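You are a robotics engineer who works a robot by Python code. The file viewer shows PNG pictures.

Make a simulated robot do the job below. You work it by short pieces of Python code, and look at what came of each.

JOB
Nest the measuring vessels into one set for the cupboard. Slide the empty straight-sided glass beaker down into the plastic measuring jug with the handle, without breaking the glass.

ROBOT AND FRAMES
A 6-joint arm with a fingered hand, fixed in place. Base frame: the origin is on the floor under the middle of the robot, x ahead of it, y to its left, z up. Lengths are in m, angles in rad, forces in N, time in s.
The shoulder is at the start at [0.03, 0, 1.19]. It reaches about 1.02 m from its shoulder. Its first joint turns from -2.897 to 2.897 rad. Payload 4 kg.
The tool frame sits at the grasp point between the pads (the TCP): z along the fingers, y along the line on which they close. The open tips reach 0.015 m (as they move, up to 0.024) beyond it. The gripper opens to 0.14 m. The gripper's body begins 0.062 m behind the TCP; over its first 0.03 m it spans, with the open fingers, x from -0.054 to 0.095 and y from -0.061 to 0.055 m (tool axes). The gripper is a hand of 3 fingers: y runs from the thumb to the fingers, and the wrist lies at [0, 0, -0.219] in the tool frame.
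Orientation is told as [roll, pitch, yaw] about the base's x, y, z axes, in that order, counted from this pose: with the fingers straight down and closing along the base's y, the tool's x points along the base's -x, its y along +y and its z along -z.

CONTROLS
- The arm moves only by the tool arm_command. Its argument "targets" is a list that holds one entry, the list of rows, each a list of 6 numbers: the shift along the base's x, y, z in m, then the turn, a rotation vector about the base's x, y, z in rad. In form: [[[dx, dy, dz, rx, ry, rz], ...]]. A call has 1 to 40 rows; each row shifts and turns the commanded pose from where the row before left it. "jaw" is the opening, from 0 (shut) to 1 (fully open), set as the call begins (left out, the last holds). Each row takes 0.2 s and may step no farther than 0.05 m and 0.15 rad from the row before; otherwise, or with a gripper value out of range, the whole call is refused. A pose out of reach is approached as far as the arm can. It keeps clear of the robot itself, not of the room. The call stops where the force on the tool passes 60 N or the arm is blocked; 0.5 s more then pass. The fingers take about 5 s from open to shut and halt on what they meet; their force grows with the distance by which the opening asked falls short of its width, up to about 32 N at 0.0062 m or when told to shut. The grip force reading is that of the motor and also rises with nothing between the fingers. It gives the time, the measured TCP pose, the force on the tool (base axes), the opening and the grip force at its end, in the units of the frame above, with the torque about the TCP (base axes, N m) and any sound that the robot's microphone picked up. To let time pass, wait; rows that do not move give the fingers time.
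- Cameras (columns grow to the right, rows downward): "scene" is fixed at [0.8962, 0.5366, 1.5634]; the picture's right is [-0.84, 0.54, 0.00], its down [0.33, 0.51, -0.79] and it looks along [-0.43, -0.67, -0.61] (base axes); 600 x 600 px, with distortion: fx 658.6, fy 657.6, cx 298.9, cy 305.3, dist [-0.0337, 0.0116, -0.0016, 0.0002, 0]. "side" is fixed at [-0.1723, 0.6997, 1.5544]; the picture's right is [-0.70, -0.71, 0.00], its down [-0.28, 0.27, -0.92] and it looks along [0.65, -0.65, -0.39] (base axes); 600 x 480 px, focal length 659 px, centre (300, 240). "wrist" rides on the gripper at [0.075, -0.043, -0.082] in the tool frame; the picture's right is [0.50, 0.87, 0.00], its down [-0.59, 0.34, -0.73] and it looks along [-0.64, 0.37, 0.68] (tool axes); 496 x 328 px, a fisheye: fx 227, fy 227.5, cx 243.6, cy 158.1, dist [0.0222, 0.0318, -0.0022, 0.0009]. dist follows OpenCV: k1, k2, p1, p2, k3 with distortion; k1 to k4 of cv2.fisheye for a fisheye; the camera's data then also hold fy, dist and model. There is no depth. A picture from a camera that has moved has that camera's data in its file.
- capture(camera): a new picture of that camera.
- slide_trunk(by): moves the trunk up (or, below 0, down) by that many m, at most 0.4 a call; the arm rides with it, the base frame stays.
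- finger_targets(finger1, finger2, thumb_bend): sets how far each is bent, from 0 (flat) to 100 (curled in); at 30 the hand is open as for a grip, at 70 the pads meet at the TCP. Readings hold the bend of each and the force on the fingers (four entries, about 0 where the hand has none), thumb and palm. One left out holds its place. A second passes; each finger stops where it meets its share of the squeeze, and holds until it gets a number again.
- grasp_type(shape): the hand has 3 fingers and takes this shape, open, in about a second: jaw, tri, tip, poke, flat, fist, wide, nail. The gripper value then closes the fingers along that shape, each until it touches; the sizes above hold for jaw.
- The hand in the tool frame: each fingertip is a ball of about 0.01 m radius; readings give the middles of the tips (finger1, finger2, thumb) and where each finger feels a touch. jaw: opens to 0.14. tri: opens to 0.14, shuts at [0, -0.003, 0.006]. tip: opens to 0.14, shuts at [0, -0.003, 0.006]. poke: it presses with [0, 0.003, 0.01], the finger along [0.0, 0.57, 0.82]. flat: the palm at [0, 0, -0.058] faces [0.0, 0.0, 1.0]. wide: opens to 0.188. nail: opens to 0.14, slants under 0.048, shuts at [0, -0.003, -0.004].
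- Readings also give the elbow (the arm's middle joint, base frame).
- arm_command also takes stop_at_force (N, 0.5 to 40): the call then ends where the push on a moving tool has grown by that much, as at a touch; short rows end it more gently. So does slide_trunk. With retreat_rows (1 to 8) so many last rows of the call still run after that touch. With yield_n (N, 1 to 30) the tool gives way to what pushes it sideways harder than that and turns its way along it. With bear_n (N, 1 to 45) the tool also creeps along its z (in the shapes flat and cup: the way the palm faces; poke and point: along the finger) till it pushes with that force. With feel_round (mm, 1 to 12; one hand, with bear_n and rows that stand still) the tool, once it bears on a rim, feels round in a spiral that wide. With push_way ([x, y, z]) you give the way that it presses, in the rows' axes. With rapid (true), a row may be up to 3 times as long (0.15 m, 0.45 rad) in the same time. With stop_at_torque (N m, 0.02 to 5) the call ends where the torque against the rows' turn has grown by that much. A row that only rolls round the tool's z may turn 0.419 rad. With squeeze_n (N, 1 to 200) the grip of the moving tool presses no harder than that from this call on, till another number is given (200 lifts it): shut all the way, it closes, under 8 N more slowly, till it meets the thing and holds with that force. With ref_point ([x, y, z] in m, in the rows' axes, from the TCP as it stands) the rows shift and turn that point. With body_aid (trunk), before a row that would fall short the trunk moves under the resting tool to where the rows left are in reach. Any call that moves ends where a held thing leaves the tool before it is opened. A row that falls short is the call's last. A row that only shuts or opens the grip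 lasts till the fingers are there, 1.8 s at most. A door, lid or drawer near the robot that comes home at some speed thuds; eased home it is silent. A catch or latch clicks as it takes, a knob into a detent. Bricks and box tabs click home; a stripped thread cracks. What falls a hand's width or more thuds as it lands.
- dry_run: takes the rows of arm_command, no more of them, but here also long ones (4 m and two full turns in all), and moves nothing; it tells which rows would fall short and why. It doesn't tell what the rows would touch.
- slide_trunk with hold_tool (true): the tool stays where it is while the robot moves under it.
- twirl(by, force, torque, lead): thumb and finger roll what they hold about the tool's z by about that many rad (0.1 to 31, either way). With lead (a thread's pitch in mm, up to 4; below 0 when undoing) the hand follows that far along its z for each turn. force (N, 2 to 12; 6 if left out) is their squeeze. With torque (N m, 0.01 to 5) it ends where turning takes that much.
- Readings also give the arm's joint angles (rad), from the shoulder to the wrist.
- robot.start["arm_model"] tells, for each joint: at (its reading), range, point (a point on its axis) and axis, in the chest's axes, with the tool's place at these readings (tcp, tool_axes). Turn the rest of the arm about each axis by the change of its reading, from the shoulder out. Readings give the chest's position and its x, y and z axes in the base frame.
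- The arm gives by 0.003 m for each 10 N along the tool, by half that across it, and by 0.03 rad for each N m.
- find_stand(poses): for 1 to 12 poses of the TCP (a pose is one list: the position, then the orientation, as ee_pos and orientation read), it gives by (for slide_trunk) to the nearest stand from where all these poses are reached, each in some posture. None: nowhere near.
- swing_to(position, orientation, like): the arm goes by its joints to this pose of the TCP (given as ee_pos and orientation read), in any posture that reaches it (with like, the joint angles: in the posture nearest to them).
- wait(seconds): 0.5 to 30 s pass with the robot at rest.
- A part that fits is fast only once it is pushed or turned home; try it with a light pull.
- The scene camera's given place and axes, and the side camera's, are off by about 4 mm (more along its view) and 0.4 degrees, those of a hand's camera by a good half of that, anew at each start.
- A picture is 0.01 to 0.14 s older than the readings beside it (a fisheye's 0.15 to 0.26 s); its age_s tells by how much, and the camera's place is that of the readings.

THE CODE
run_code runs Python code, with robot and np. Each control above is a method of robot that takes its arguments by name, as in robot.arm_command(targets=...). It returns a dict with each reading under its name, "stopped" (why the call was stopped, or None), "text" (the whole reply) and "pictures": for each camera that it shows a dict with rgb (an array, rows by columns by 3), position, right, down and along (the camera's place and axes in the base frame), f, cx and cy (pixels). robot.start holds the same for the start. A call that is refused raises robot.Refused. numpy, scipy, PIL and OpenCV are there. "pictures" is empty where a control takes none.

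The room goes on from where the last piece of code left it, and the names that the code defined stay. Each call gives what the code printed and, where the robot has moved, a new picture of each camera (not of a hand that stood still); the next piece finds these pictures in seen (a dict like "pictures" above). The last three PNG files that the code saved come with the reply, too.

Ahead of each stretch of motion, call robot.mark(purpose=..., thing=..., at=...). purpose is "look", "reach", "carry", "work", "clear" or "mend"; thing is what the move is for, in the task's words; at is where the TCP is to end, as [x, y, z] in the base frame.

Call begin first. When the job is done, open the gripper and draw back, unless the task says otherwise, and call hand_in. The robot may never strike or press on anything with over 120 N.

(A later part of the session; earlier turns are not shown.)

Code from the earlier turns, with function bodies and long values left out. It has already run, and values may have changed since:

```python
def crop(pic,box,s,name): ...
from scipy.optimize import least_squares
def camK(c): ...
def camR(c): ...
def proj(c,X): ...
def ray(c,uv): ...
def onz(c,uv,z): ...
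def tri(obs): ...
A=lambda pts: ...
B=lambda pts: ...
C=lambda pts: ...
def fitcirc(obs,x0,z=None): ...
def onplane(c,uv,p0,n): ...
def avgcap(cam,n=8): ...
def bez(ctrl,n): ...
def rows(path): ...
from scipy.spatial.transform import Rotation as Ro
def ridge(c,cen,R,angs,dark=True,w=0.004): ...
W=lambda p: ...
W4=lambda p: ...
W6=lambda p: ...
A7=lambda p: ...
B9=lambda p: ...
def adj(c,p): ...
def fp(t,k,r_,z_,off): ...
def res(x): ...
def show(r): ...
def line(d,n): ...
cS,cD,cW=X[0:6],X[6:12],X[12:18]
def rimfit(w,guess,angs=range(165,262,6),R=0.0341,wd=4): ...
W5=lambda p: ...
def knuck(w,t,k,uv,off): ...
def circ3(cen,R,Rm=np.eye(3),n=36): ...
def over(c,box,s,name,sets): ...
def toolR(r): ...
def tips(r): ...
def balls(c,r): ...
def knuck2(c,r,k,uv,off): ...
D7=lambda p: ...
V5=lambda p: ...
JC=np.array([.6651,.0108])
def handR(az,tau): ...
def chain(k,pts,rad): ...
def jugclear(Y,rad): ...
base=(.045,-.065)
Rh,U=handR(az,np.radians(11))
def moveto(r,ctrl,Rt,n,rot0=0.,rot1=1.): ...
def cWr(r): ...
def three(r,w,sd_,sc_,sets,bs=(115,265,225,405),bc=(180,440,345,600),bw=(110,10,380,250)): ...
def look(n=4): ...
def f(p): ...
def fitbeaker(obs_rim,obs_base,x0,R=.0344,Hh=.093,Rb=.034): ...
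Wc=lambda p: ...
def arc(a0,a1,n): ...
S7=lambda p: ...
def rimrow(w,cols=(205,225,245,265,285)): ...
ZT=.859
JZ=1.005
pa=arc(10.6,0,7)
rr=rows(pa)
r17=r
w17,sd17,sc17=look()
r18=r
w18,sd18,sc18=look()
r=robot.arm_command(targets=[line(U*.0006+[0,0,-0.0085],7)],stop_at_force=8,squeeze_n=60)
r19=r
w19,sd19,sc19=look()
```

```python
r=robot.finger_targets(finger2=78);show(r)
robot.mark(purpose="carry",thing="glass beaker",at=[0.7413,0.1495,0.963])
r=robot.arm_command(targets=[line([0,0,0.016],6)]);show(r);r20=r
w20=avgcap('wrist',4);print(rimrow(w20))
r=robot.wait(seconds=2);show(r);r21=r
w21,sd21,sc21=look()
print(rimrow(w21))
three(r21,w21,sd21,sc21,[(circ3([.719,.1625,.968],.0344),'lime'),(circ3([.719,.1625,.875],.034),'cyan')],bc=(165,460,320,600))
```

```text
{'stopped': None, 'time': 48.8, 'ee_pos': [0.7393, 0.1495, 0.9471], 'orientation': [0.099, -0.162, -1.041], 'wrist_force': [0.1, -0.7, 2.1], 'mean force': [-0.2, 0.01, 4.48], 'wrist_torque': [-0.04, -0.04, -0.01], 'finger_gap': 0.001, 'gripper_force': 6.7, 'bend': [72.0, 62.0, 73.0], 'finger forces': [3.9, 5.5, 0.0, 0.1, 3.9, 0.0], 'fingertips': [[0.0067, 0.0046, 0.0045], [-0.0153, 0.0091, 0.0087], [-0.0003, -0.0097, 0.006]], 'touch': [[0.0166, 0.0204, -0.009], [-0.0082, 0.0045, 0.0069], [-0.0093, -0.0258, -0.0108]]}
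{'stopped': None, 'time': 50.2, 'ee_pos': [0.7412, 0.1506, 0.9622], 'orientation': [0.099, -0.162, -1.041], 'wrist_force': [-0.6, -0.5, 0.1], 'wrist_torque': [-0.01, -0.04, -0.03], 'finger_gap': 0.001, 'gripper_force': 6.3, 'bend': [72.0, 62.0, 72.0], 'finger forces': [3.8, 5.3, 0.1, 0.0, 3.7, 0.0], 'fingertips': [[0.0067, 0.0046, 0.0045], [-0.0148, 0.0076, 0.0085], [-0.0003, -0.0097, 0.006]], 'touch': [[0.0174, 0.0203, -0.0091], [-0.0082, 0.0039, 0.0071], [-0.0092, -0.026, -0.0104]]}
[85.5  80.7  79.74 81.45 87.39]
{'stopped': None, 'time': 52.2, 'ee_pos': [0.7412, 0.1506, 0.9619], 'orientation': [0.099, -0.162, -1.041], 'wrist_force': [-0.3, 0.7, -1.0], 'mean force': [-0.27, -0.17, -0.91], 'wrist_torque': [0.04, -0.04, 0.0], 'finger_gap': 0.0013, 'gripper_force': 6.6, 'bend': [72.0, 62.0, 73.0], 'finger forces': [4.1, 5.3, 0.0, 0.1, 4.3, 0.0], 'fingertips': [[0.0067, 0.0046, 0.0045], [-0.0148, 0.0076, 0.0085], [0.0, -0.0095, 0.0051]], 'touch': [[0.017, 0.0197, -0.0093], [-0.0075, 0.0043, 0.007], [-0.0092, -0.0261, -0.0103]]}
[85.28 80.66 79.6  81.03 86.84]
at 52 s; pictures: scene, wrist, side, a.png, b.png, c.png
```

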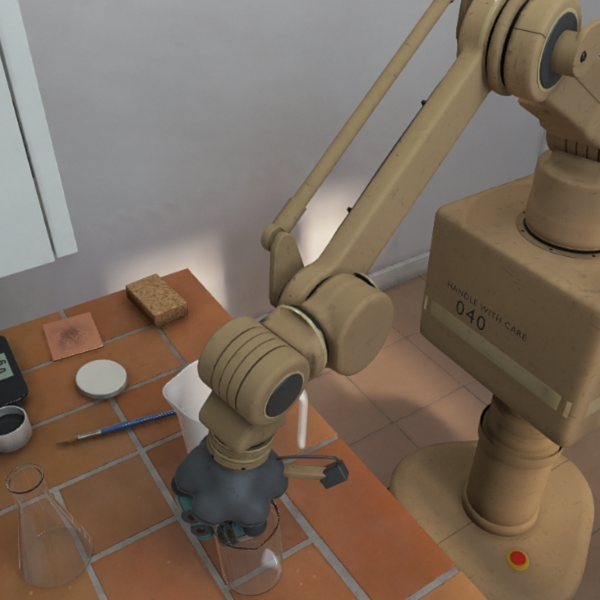

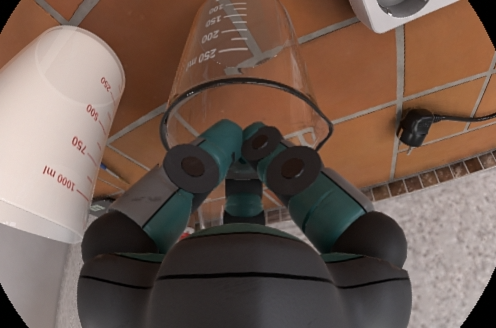

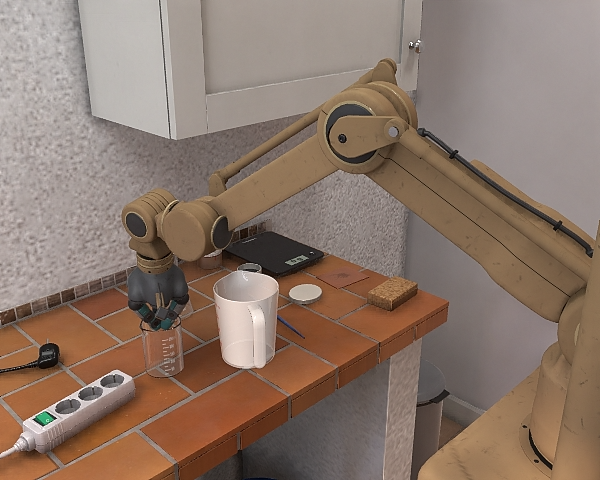

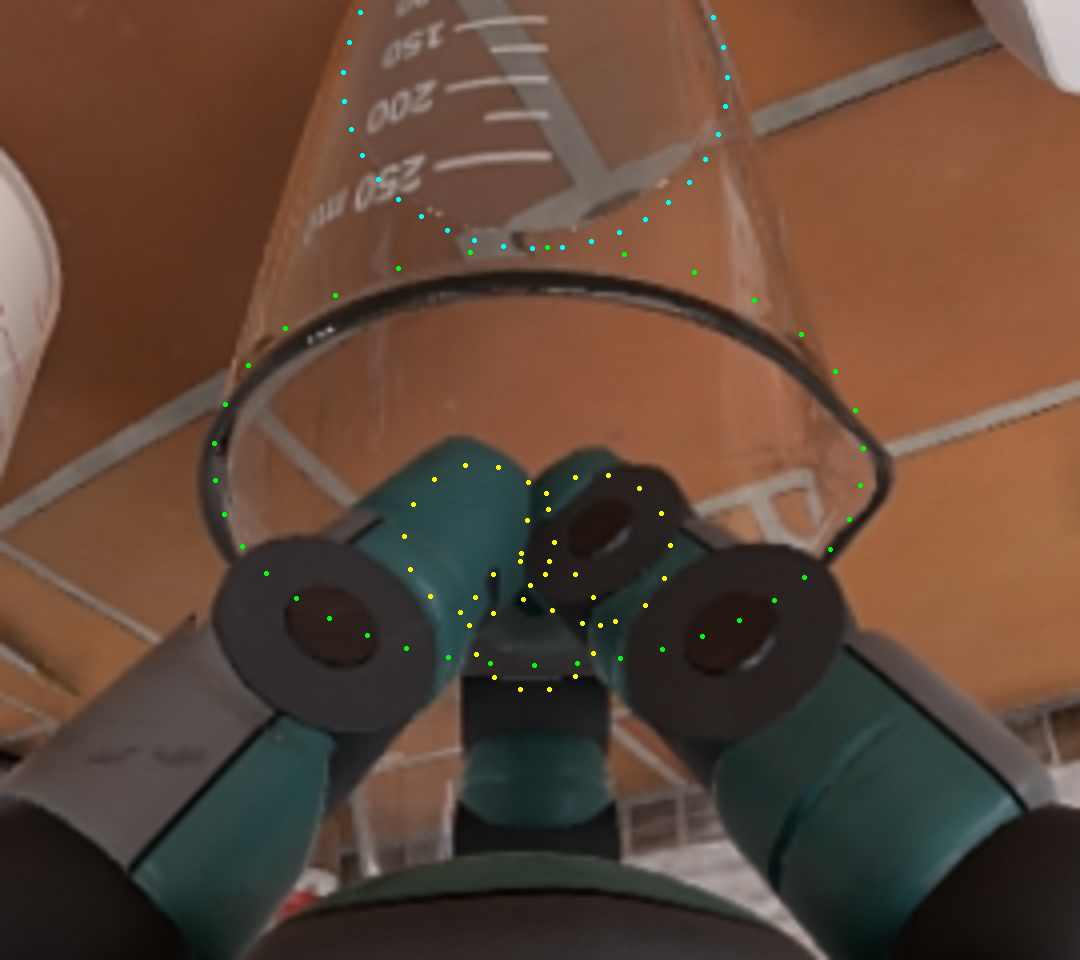

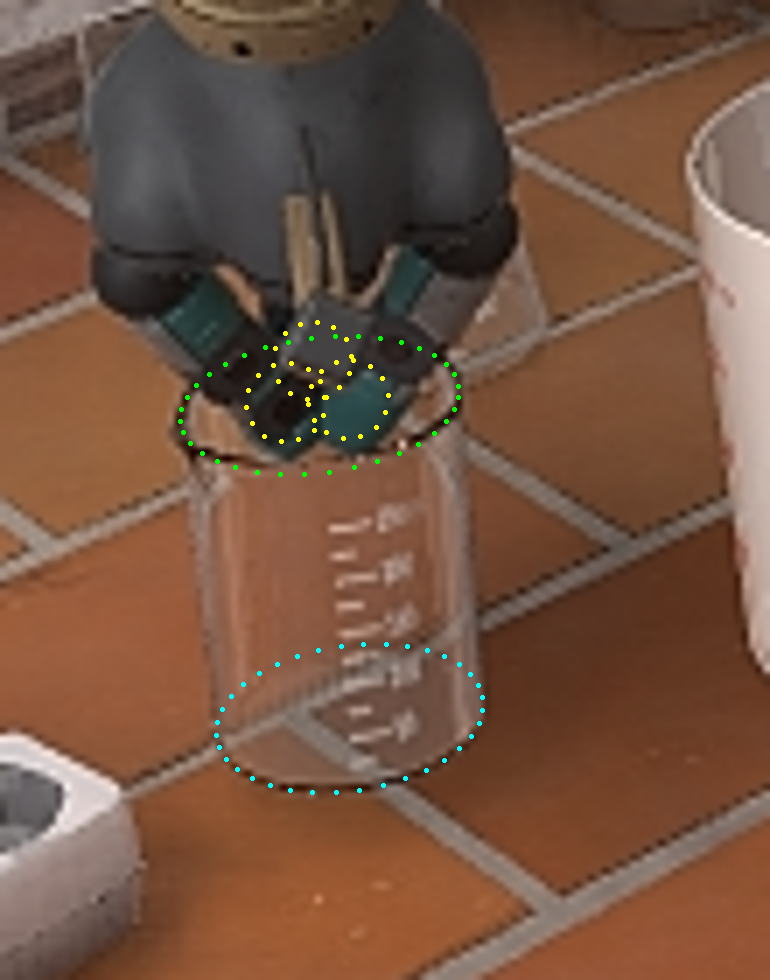

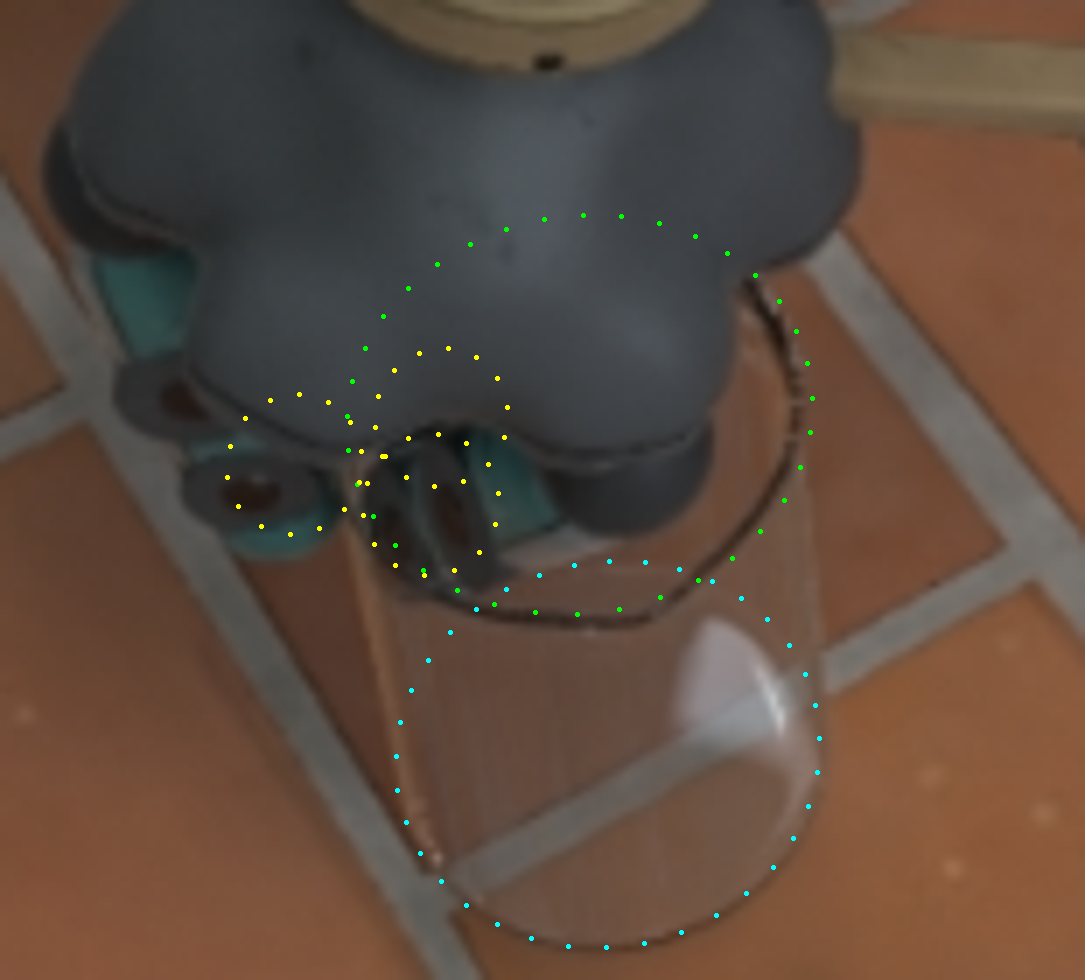

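```python
S7=lambda p:np.array(p,float)/7+[165,460]-.5
cw=adj(w21,cWr(r21))
cen,Rm=fitbeaker([(cw,Wc([(235,555),(210,480),(225,415),(280,357),(360,315),(450,290),(540,282),(640,291),(730,322)])),(adj(sd21,cD),D7([(250,466),(310,468),(370,457),(430,432)])),(adj(sc21,cS),S7([(755,290),(785,350),(795,440),(470,608)]))],
 [(adj(sc21,cS),S7([(440,880),(490,920),(550,942),(610,947),(690,930),(760,885),(810,815)])),(adj(sd21,cD),D7([(235,765),(280,786),(340,790),(410,773),(465,740)]))],[.72,.162,.969,0,0])
print((tips(r21)-cen)@Rm,np.hypot(*((tips(r21)-cen)@Rm)[:,:2].T))
k21=knuck2(adj(sc21,cS),r21,1,S7((183,403)),.0117);k22=knuck2(adj(sc21,cS),r21,1,S7((252,495)),.0107)
k11=knuck2(cw,r21,0,Wc((731,632)),.0117);k12=knuck2(cw,r21,0,Wc((598,527)),.0107);kt=knuck2(cw,r21,2,Wc((331,626)),-.0117)
print(k21,k22,k11,k12,kt)
parts={'f1':chain(0,[base,k11,k12,(.009,.005)],[.0125,.0115,.0105]),
'th':chain(2,[base,kt,(.0095,.005)],[.0125,.011]),
'f2':chain(1,[base,k21,k22,(.0175,.0085)],[.0125,.0115,.0105]),
'body':np.c_[circ3([0,0,.068],.050),np.full(36,.006)]}
R21=Ro.from_euler('xyz',r21['orientation']);T21=np.array(r21['ee_pos'])
bt=R21.inv().apply(cen-T21);bRm=R21.inv().as_matrix()@Rm
parts['top']=np.c_[circ3(bt,.034,bRm),np.full(36,.001)]
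parts['bot']=np.c_[circ3(bt-bRm[:,2]*.093,.034,bRm),np.full(36,.001)]
L=np.cross([0,0,1],U)
def place(p,lift=0):
    Rq=Ro.from_rotvec(-L*np.radians(p[2])+U*np.radians(p[3]))*R21
    z=ZT+.003+.001-Rq.apply(parts['bot'][:,:3])[:,2].min()+lift
    T=np.r_[JC,z]+U*p[0]/1000+L*p[1]/1000
    return Rq,T,{k:float(round(1000*jugclear2(Rq.apply(v[:,:3])+T,v[:,3]),2)) for k,v in parts.items()}
def jugclear2(Y,rad):
    rho=np.hypot(*(Y[:,:2]-JC).T);a=np.array([.0485,ZT+.003]);b=np.array([.0575,JZ]);p=np.c_[rho,Y[:,2]]
    t=np.clip((p-a)@(b-a)/((b-a)@(b-a)),0,1);e=p-(a+t[:,None]*(b-a));d=np.linalg.norm(e,axis=1)*np.where((t<1)&(e[:,0]>0),-1,1)
    return (d-rad).min()
from scipy.optimize import minimize
for dt in (-2,0,2,4,6):
  for lift in (0,.004):
    s=minimize(lambda q:-min(place([q[0],q[1],dt,0],lift)[2].values()),[12,0.5],method='Nelder-Mead',options=dict(initial_simplex=[[12,0],[14,0],[12,2]]))
    Rq,T,cl=place([*s.x,dt,0],lift);print(dt,lift,s.x.round(1),T.round(4),cl,'cam z',(Rq.apply([-.075,-.043,.082])+T)[2].round(3))
```

```text
top [0.7207 0.1607 0.9681] base [0.7183 0.1627 0.8752] lean along U 1.9 lat -0.3 lowest 0.8731 rms 0.56
[[ 0.02208543 -0.00264806 -0.01067781]
 [ 0.0360209  -0.01975792 -0.01012511]
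 [ 0.01355497 -0.01570972 -0.01150498]] [0.02224362 0.04108382 0.02074927]
[ 0.0352 -0.023 ] [ 0.0232 -0.0002] [ 0.0272 -0.0273] [ 0.0137 -0.0047] [ 0.0297 -0.0277]
-2 0 [13.4 -0. ] [0.6768 0.0043 0.9511] {'f1': 3.49, 'th': 3.01, 'f2': -1.55, 'body': 6.18, 'top': 10.48, 'bot': -1.54} cam z 1.019
-2 0.004 [13.4  0. ] [0.6768 0.0043 0.9551] {'f1': 5.43, 'th': 4.84, 'f2': -1.27, 'body': 8.56, 'top': 10.76, 'bot': -1.27} cam z 1.023
0 0 [12.7  0.6] [0.6764 0.0052 0.9508] {'f1': 1.25, 'th': 1.74, 'f2': 0.52, 'body': 2.81, 'top': 9.4, 'bot': 0.52} cam z 1.015
0 0.004 [12.7  0. ] [0.6762 0.0047 0.9548] {'f1': 3.67, 'th': 3.2, 'f2': 0.77, 'body': 4.93, 'top': 9.6, 'bot': 0.77} cam z 1.019
2 0 [13.7  0.3] [0.6772 0.0044 0.9508] {'f1': 0.57, 'th': 0.57, 'f2': 0.57, 'body': 1.37, 'top': 10.06, 'bot': 4.45} cam z 1.011
2 0.004 [12.6  0.3] [0.6763 0.005  0.9548] {'f1': 1.87, 'th': 1.87, 'f2': 1.89, 'body': 1.96, 'top': 9.27, 'bot': 3.64} cam z 1.015
4 0 [15.1  0.2] [0.6784 0.0037 0.9526] {'f1': 0.45, 'th': 0.43, 'f2': 0.43, 'body': 0.83, 'top': 11.28, 'bot': 8.92} cam z 1.01
4 0.004 [14.3  0.7] [0.6779 0.0045 0.9566] {'f1': 1.75, 'th': 2.27, 'f2': 1.48, 'body': 1.5, 'top': 10.77, 'bot': 8.36} cam z 1.014
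6 0 [16.5  0.3] [0.6796 0.0031 0.9544] {'f1': 0.32, 'th': 0.32, 'f2': 0.33, 'body': 0.36, 'top': 12.55, 'bot': 13.31} cam z 1.008
6 0.004 [16.   0.1] [0.6791 0.0032 0.9584] {'f1': 2.27, 'th': 2.02, 'f2': 1.09, 'body': 1.09, 'top': 12.28, 'bot': 13.09} cam z 1.012
at 52 s; pictures: none, as the robot has not moved
```

```python
Rq,T,cl=place([13.3,0.3,1.5,0]);print(cl)
Rz=Ro.from_euler('z',np.radians(-17))
RF=Rz*Rq;TF=Rz.apply(T-np.r_[JC,0])+np.r_[JC,0];U2=Rz.apply(U);L2=np.cross([0,0,1],U2)
HV=TF-U2*0+U2*.007+[0,0,.158]
ctrl=[T21+[0,0,.19],HV+[0.01,0.03,.075],HV]
pp=bez([T21]+ctrl,24)
cl=[]
for p in pp:
    b=p+R21.apply(bt-bRm[:,2]*.095);gap=np.linalg.norm(b[:2]-JC)-.035-.06
    cl.append((round(gap,3),round(b[2]-JZ,3)))
print(TF,HV,[(float(a),float(b)) for a,b in cl[::2]])
rr=moveto(r21,ctrl,RF,24,0.15,0.9)
assert all(g>.02 or h>.012 for g,h in cl)
robot.mark(purpose="carry",thing="glass beaker",at=[float(v) for v in TF])
r=robot.arm_command(targets=[rr]);show(r);r22=r
w22,sd22,sc22=look()
print(rimrow(w22))
def beakersets(r):
    Rr=Ro.from_euler('xyz',r['orientation']);Tt=np.array(r['ee_pos'])
    return [(Rr.apply(parts[k][:,:3])+Tt,'lime') for k in('top','bot')]
def jugsets(): return [(circ3([*JC,1.004],.0586),'red'),(circ3([*JC,.861],.0495),'cyan')]
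three(r22,w22,sd22,sc22,beakersets(r22)+jugsets(),bs=(180,180,310,380),bc=(130,290,320,510),bw=(0,0,496,328))
```

```text
{'f1': 0.65, 'th': 0.72, 'f2': 0.68, 'body': 1.53, 'top': 9.75, 'bot': 3.32}
[0.67455476 0.00144118 0.95065482] [ 0.67941737 -0.0035942   1.10865482] [(0.066, -0.132), (0.066, -0.127), (0.065, -0.111), (0.063, -0.087), (0.057, -0.056), (0.045, -0.02), (0.025, 0.014), (-0.004, 0.04), (-0.039, 0.052), (-0.069, 0.047), (-0.086, 0.032), (-0.087, 0.02), (-0.086, 0.015)]
{'stopped': None, 'time': 57.3, 'ee_pos': [0.6784, -0.0044, 1.1092], 'orientation': [0.115, -0.182, -1.333], 'wrist_force': [1.0, -0.1, -1.0], 'wrist_torque': [-0.03, -0.06, -0.03], 'finger_gap': 0.0013, 'gripper_force': 7.8, 'bend': [72.0, 62.0, 74.0], 'finger forces': [4.4, 5.3, 0.0, 0.0, 4.7, 0.0], 'fingertips': [[0.0067, 0.0046, 0.0045], [-0.0148, 0.0076, 0.0085], [0.0, -0.0095, 0.0051]], 'touch': [[0.0171, 0.0198, -0.0093], [-0.0078, 0.0035, 0.0071], [-0.0089, -0.0264, -0.0089]]}
[84.99 80.55 79.56 80.96 87.24]
at 57 s; pictures: scene, wrist, side, a.png, b.png, c.png
```

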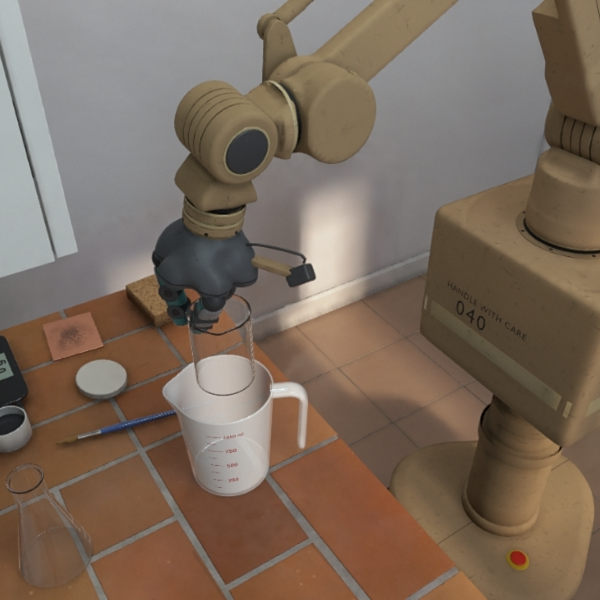

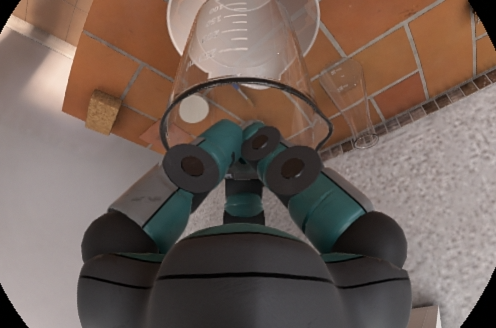

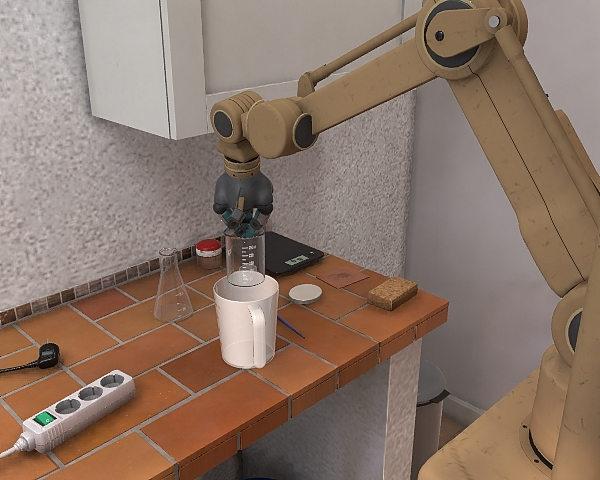

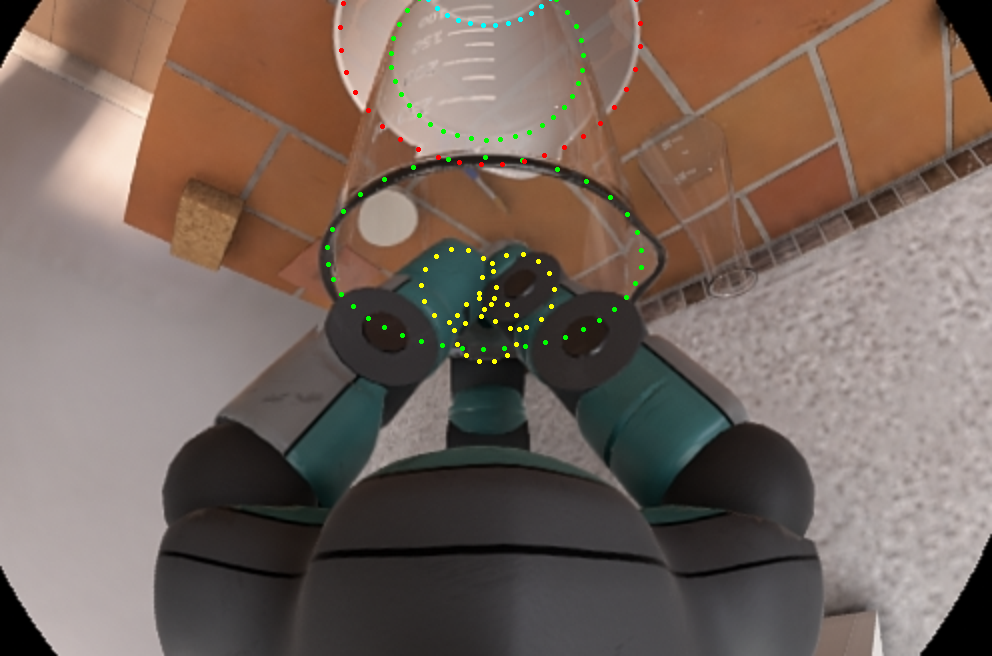

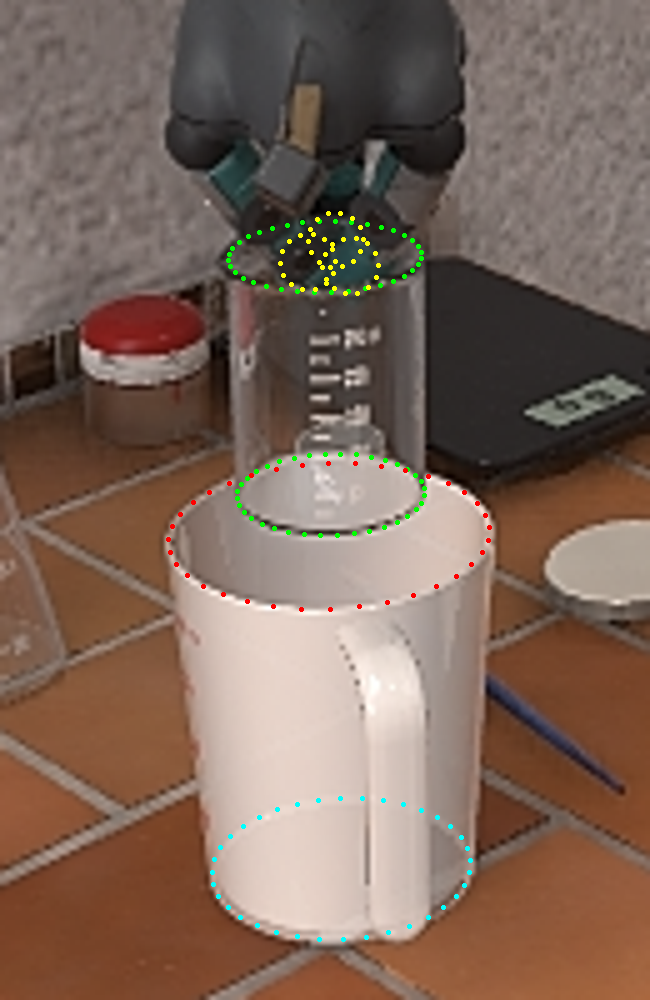

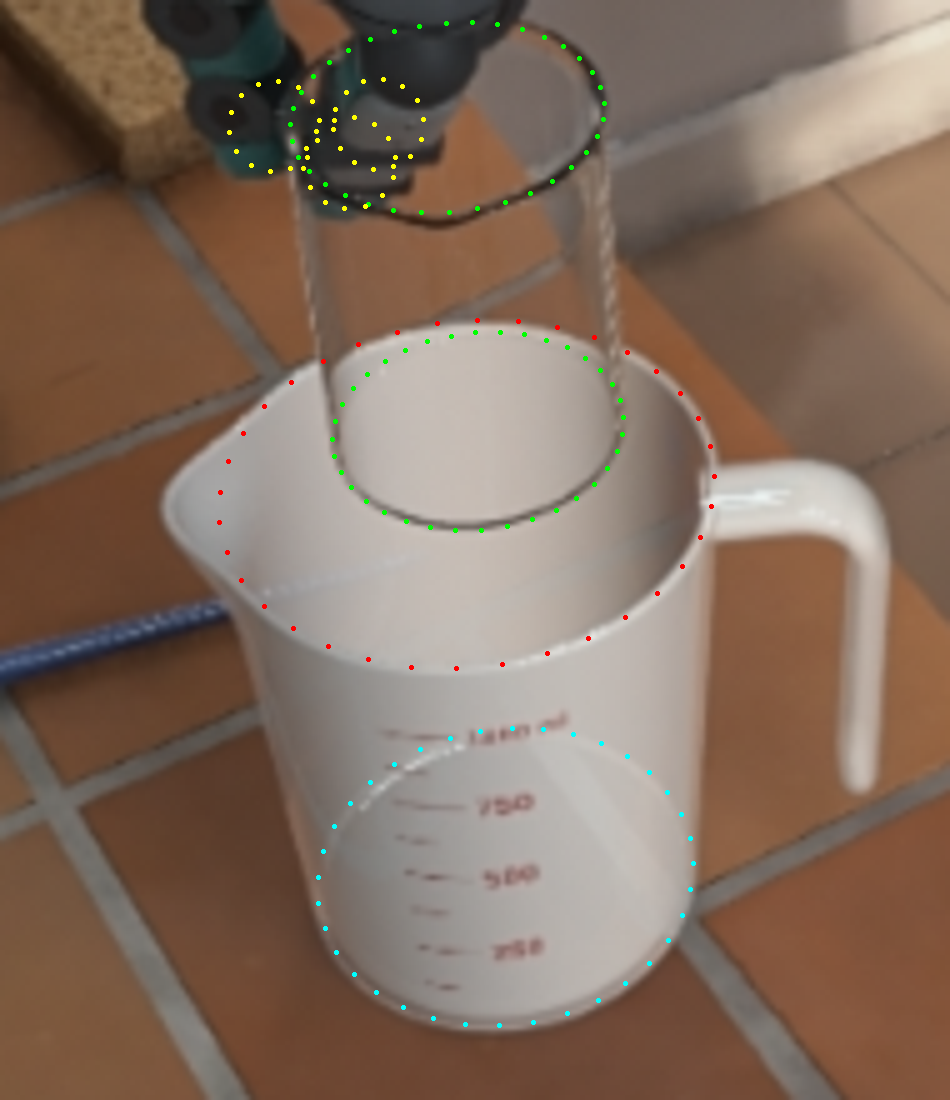

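```python
p0=np.array(r22['ee_pos'])
M1=TF+[0,0,.020]-U2*.001
robot.mark(purpose="carry",thing="glass beaker",at=[float(v) for v in TF])
pp=np.array([p0+(M1-p0)*np.array([min(1,t*1.4),min(1,t*1.4),t]) for t in np.linspace(0,1,25)])
r=robot.arm_command(targets=[rows(pp)],stop_at_force=3);show(r);r23=r
w23,sd23,sc23=look()
three(r23,w23,sd23,sc23,beakersets(r23)+jugsets(),bs=(190,220,300,380),bc=(140,310,320,510),bw=(0,0,496,328))
```

```text
{'stopped': None, 'time': 63.3, 'ee_pos': [0.6736, 0.0016, 0.9695], 'orientation': [0.115, -0.184, -1.335], 'wrist_force': [-0.6, 0.7, 0.1], 'wrist_torque': [-0.01, -0.07, 0.01], 'finger_gap': 0.0012, 'gripper_force': 7.2, 'bend': [72.0, 62.0, 74.0], 'finger forces': [4.6, 5.3, 0.0, 0.1, 4.8, 0.0], 'fingertips': [[0.0067, 0.0046, 0.0045], [-0.0148, 0.0076, 0.0085], [0.0, -0.0095, 0.0051]], 'touch': [[0.0162, 0.0199, -0.0083], [-0.0081, 0.004, 0.0064], [-0.0092, -0.0262, -0.0089]]}
at 63 s; pictures: scene, wrist, side, a.png, b.png, c.png
```

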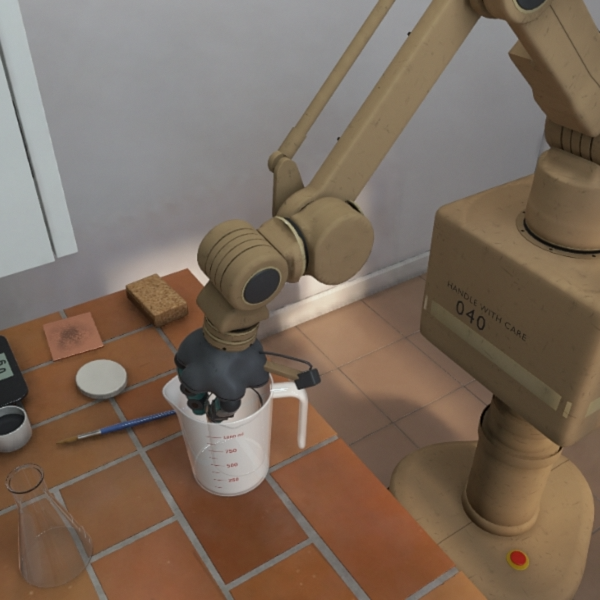

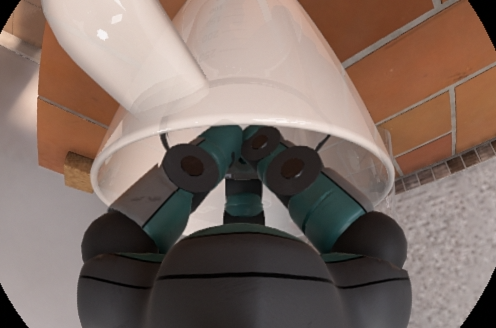

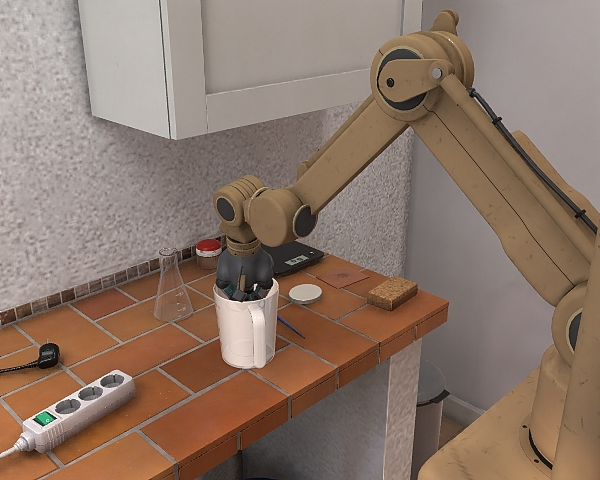

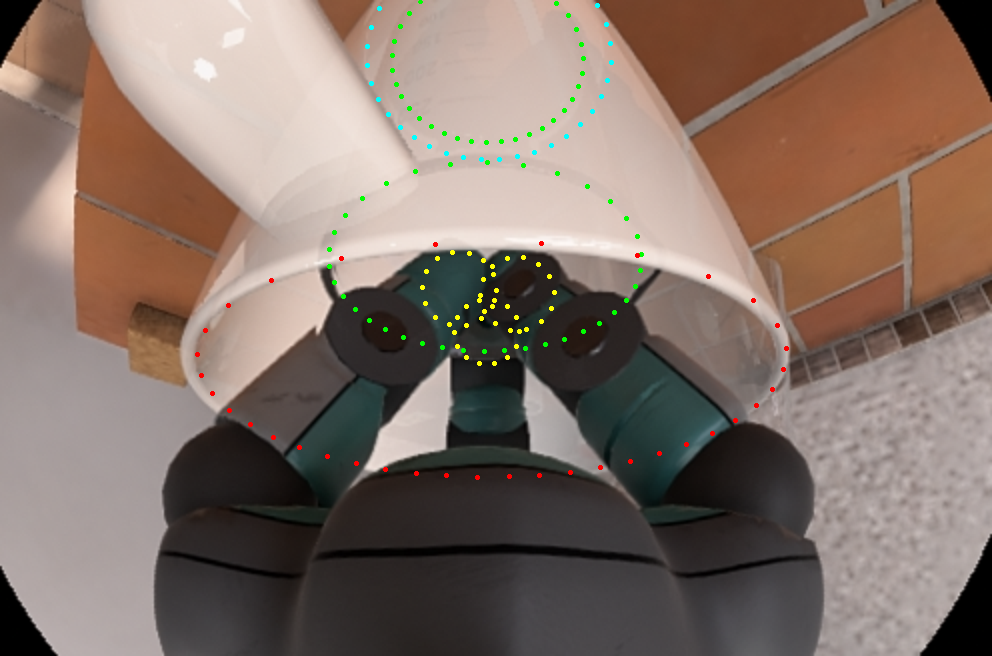

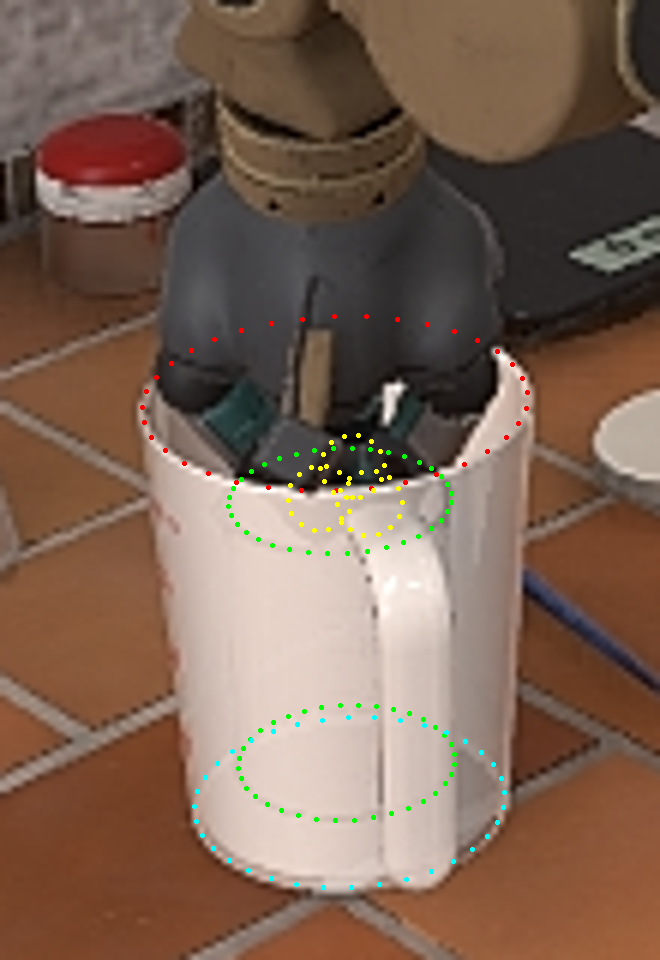

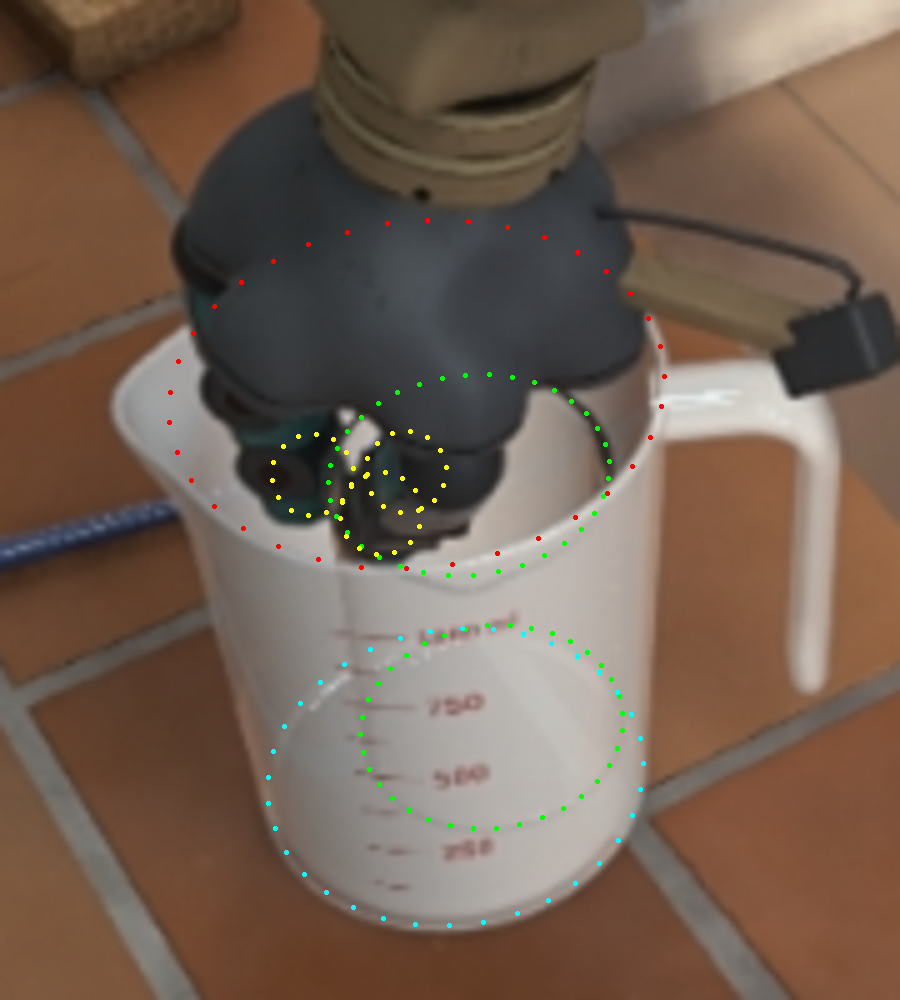

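```python
cw=adj(w23,cWr(r23))
q=W([(205,400),(186,362),(200,320),(240,288),(300,263),(380,246),(480,239),(580,245),(660,260),(720,285),(765,318),(784,355),(775,390)])
def f(p):
    Y=onz(cw,q,p[2]);return np.r_[(np.hypot(Y[:,0]-p[0],Y[:,1]-p[1])-p[3])/.0005,(p[3]-.0589)/.0004]
s=least_squares(f,[*JC,1.004,.0586],x_scale=.001);print(s.x.round(4),s.fun.round(1))
dJ=np.r_[s.x[:2]-JC,0];print('u',dJ@U2,'lat',dJ@L2)
dJ=np.clip(dJ*.7,-.002,.002)
p0=np.array(r23['ee_pos']);E=TF+dJ+[0,0,-.004]
pp=np.array([p0+(E-p0)*np.array([min(1,t*2.5),min(1,t*2.5),t]) for t in np.r_[np.linspace(0,.55,6),np.linspace(.55,1,11)[1:]]])
robot.mark(purpose="carry",thing="glass beaker",at=[float(v) for v in TF+dJ])
r=robot.arm_command(targets=[rows(pp)],stop_at_force=2.5);show(r);r24=r
w24,sd24,sc24=look()
three(r24,w24,sd24,sc24,beakersets(r24)+jugsets(),bs=(190,220,300,380),bc=(140,310,320,510),bw=(0,0,496,328))
```

```text
[0.6633 0.0105 1.0049 0.0589] [ 0.3 -0.5 -0.4 -0.1  0.3  0.4  0.4  0.4  0.5 -0.5 -1.1 -0.6  0.9 -0. ]
u -0.0010044164293483062 lat -0.0015341219574263876
{'stopped': "stopped in row 13: the force on the tool changed by as much as was asked; the commanded pose now lies on the row's line, as far along as the tool got", 'time': 66.4, 'ee_pos': [0.6744, 0.0004, 0.9513], 'orientation': [0.115, -0.18, -1.335], 'wrist_force': [-1.3, -1.7, -0.7], 'wrist_torque': [0.06, -0.05, -0.01], 'finger_gap': 0.0014, 'gripper_force': 7.9, 'bend': [72.0, 61.0, 74.0], 'finger forces': [5.2, 5.3, 0.0, 0.1, 4.7, 0.0], 'fingertips': [[0.0078, 0.004, 0.0052], [-0.0148, 0.0091, 0.0092], [0.0, -0.0095, 0.0051]], 'touch': [[0.0178, 0.0203, -0.0088], [-0.0084, 0.0045, 0.0071], [-0.0087, -0.0267, -0.0089]], 'stopped in row 13': "the force on the tool changed by as much as was asked; the commanded pose now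 lies on the row's line, as far along as the tool got"}
at 66 s; pictures: scene, wrist, side, a.png, b.png, c.png
```

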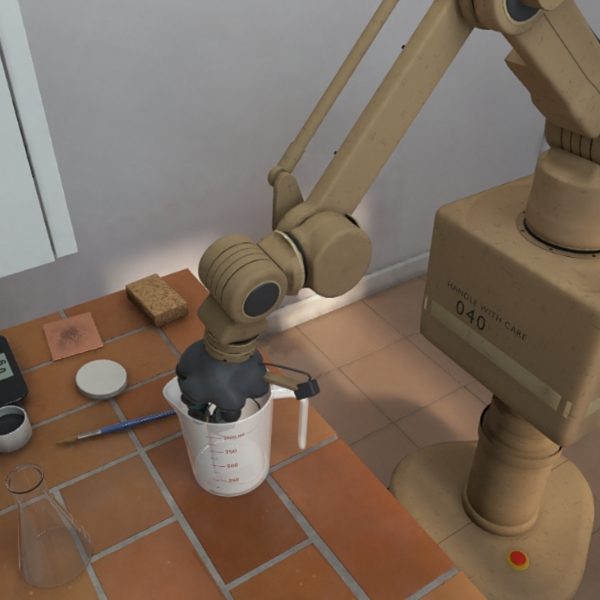

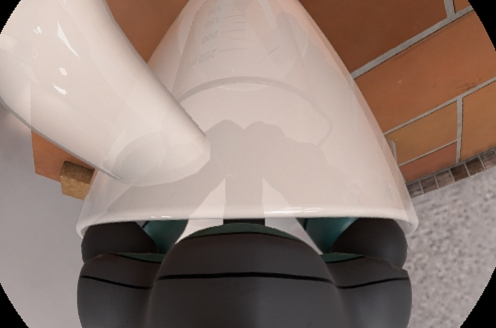

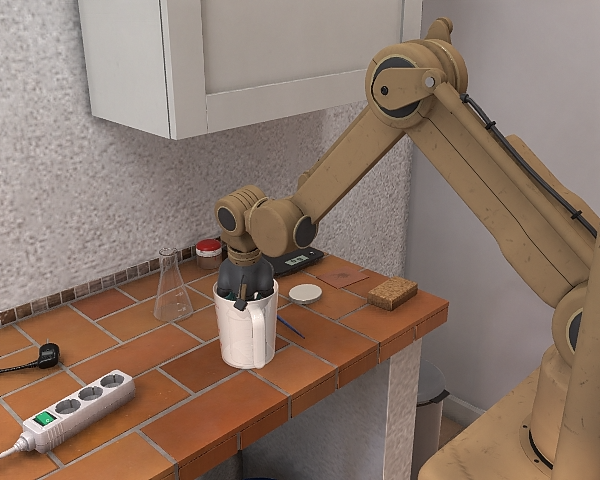

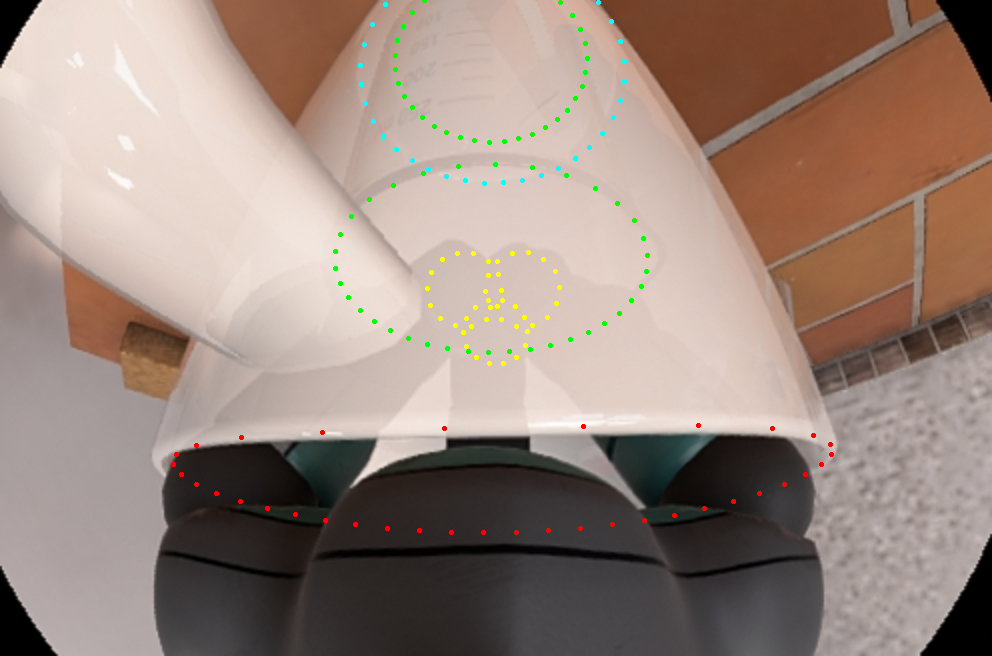

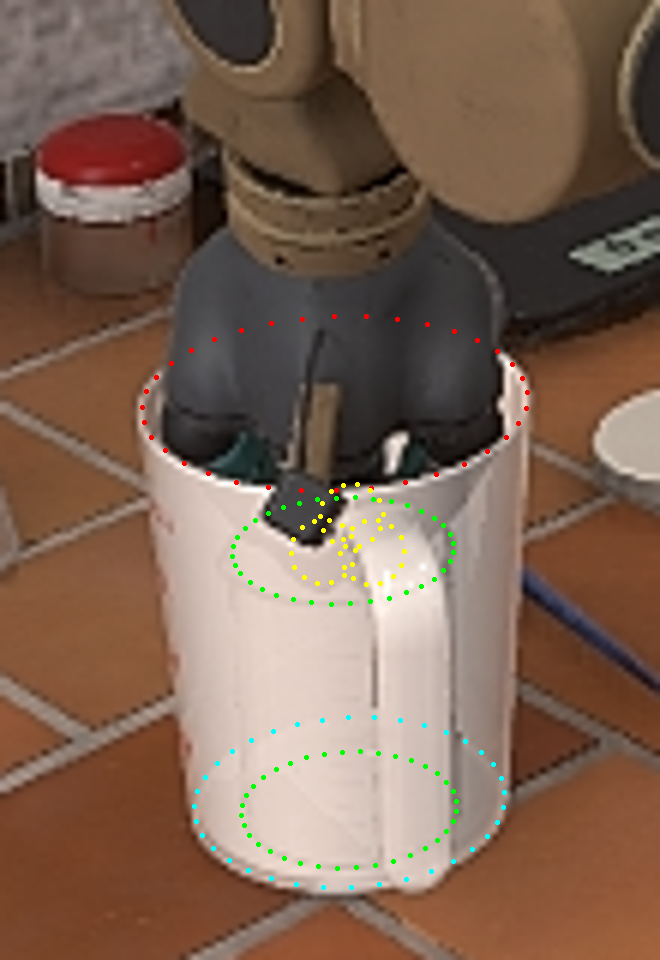

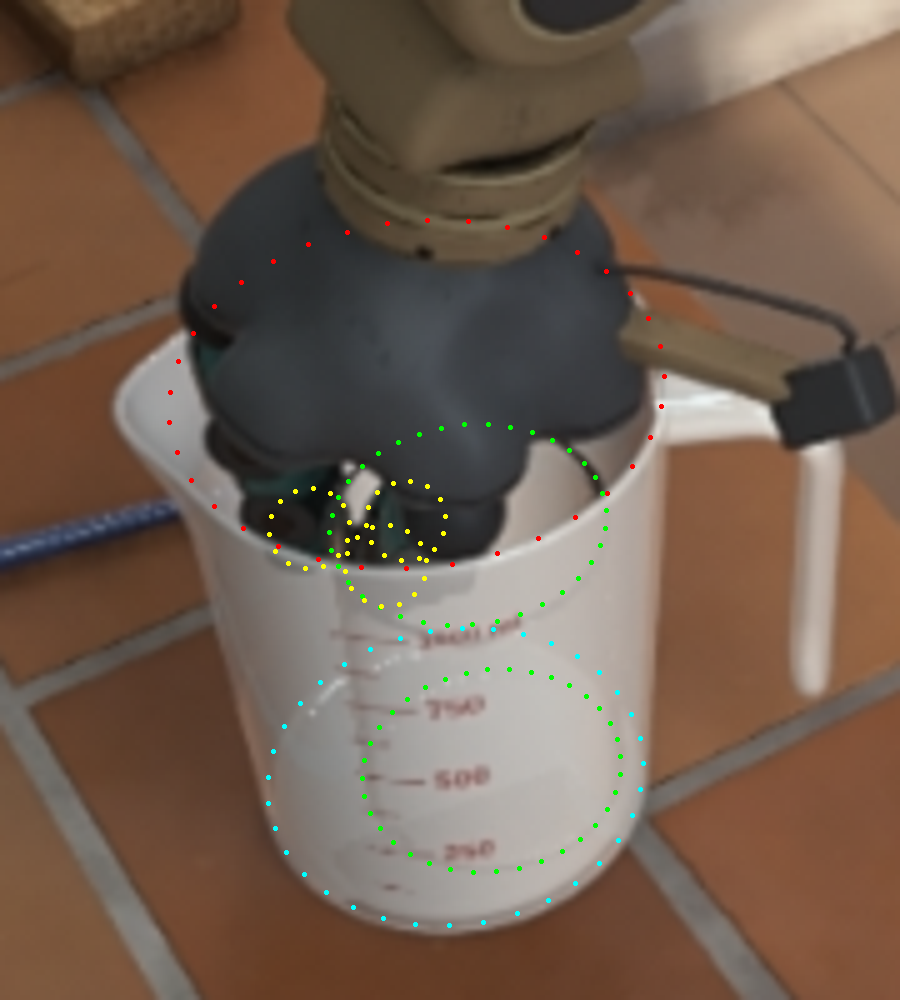

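```python
r=robot.wait(seconds=0.8);show(r)
F=np.array(r['mean force']);print(F@U2,F@L2,F[2])
```

```text
{'stopped': None, 'time': 67.2, 'ee_pos': [0.6745, 0.0004, 0.9512], 'orientation': [0.115, -0.182, -1.335], 'wrist_force': [-0.9, -1.5, -0.9], 'mean force': [-0.42, -0.56, -0.48], 'wrist_torque': [0.0, -0.05, 0.01], 'finger_gap': 0.0017, 'gripper_force': 6.8, 'bend': [71.0, 62.0, 74.0], 'finger forces': [5.0, 4.6, 0.1, 0.1, 4.6, 0.0], 'fingertips': [[0.0076, 0.0044, 0.0048], [-0.0148, 0.0091, 0.0092], [0.0, -0.0095, 0.0051]], 'touch': [[0.0167, 0.0202, -0.0093], [-0.0075, 0.0039, 0.007], [-0.0092, -0.0254, -0.0098]]}
0.11107377259686589 -0.691131403599272 -0.48
at 67 s; pictures: scene, wrist, side
```

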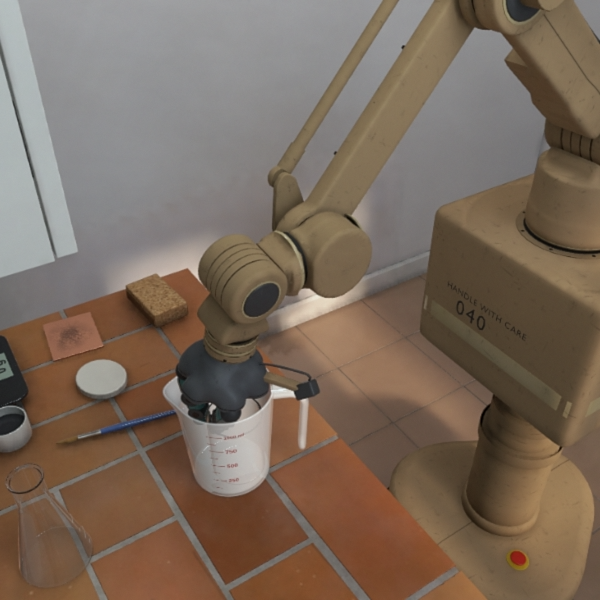

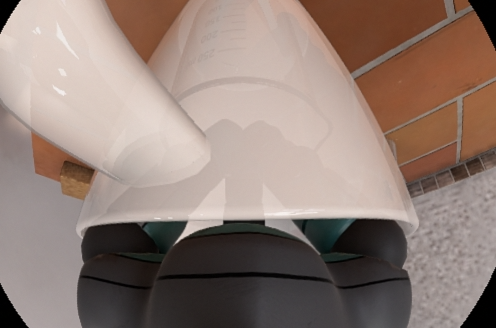

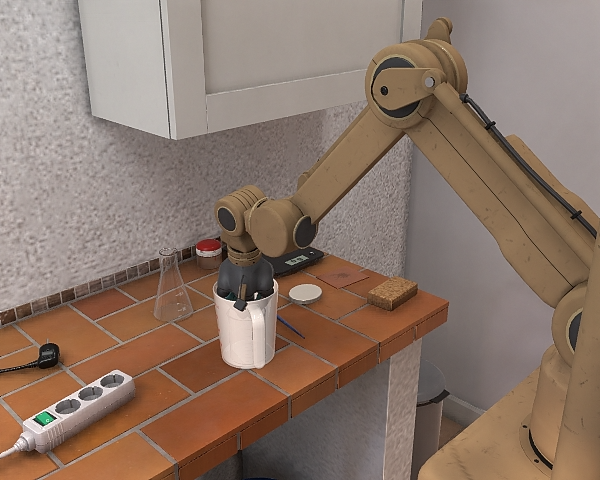

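```python
robot.mark(purpose="carry",thing="glass beaker",at=[0.674,0.0,0.949])
d=-L2*.0006+[0,0,-.0022]
r=robot.arm_command(targets=[[[*map(float,d/4),0,0,0]]*4+[[0]*6]*3],stop_at_force=5);show(r);r25=r
F=np.array(r.get('mean force',r['wrist_force']));print(F@U2,F@L2,F[2])
w25,sd25,sc25=look()
three(r25,w25,sd25,sc25,beakersets(r25)+jugsets(),bs=(190,220,300,380),bc=(140,310,320,510),bw=(0,0,496,328))
```

```text
{'stopped': None, 'time': 68.7, 'ee_pos': [0.6732, 0.0013, 0.9515], 'orientation': [0.117, -0.18, -1.335], 'wrist_force': [0.4, -0.6, 3.5], 'mean force': [0.48, -0.51, 3.11], 'wrist_torque': [0.06, -0.06, 0.01], 'finger_gap': 0.0014, 'gripper_force': 10.1, 'bend': [71.0, 62.0, 74.0], 'finger forces': [8.3, 5.6, 0.0, 0.0, 6.6, 0.0], 'fingertips': [[0.0079, 0.0047, 0.005], [-0.0153, 0.0079, 0.008], [0.0, -0.0095, 0.0051]], 'touch': [[0.0171, 0.0194, -0.0083], [-0.0084, 0.0043, 0.0064], [-0.0089, -0.0266, -0.0102]]}
0.7002993159930307 -0.008992664771536072 3.11
at 69 s; pictures: scene, wrist, side, a.png, b.png, c.png
```

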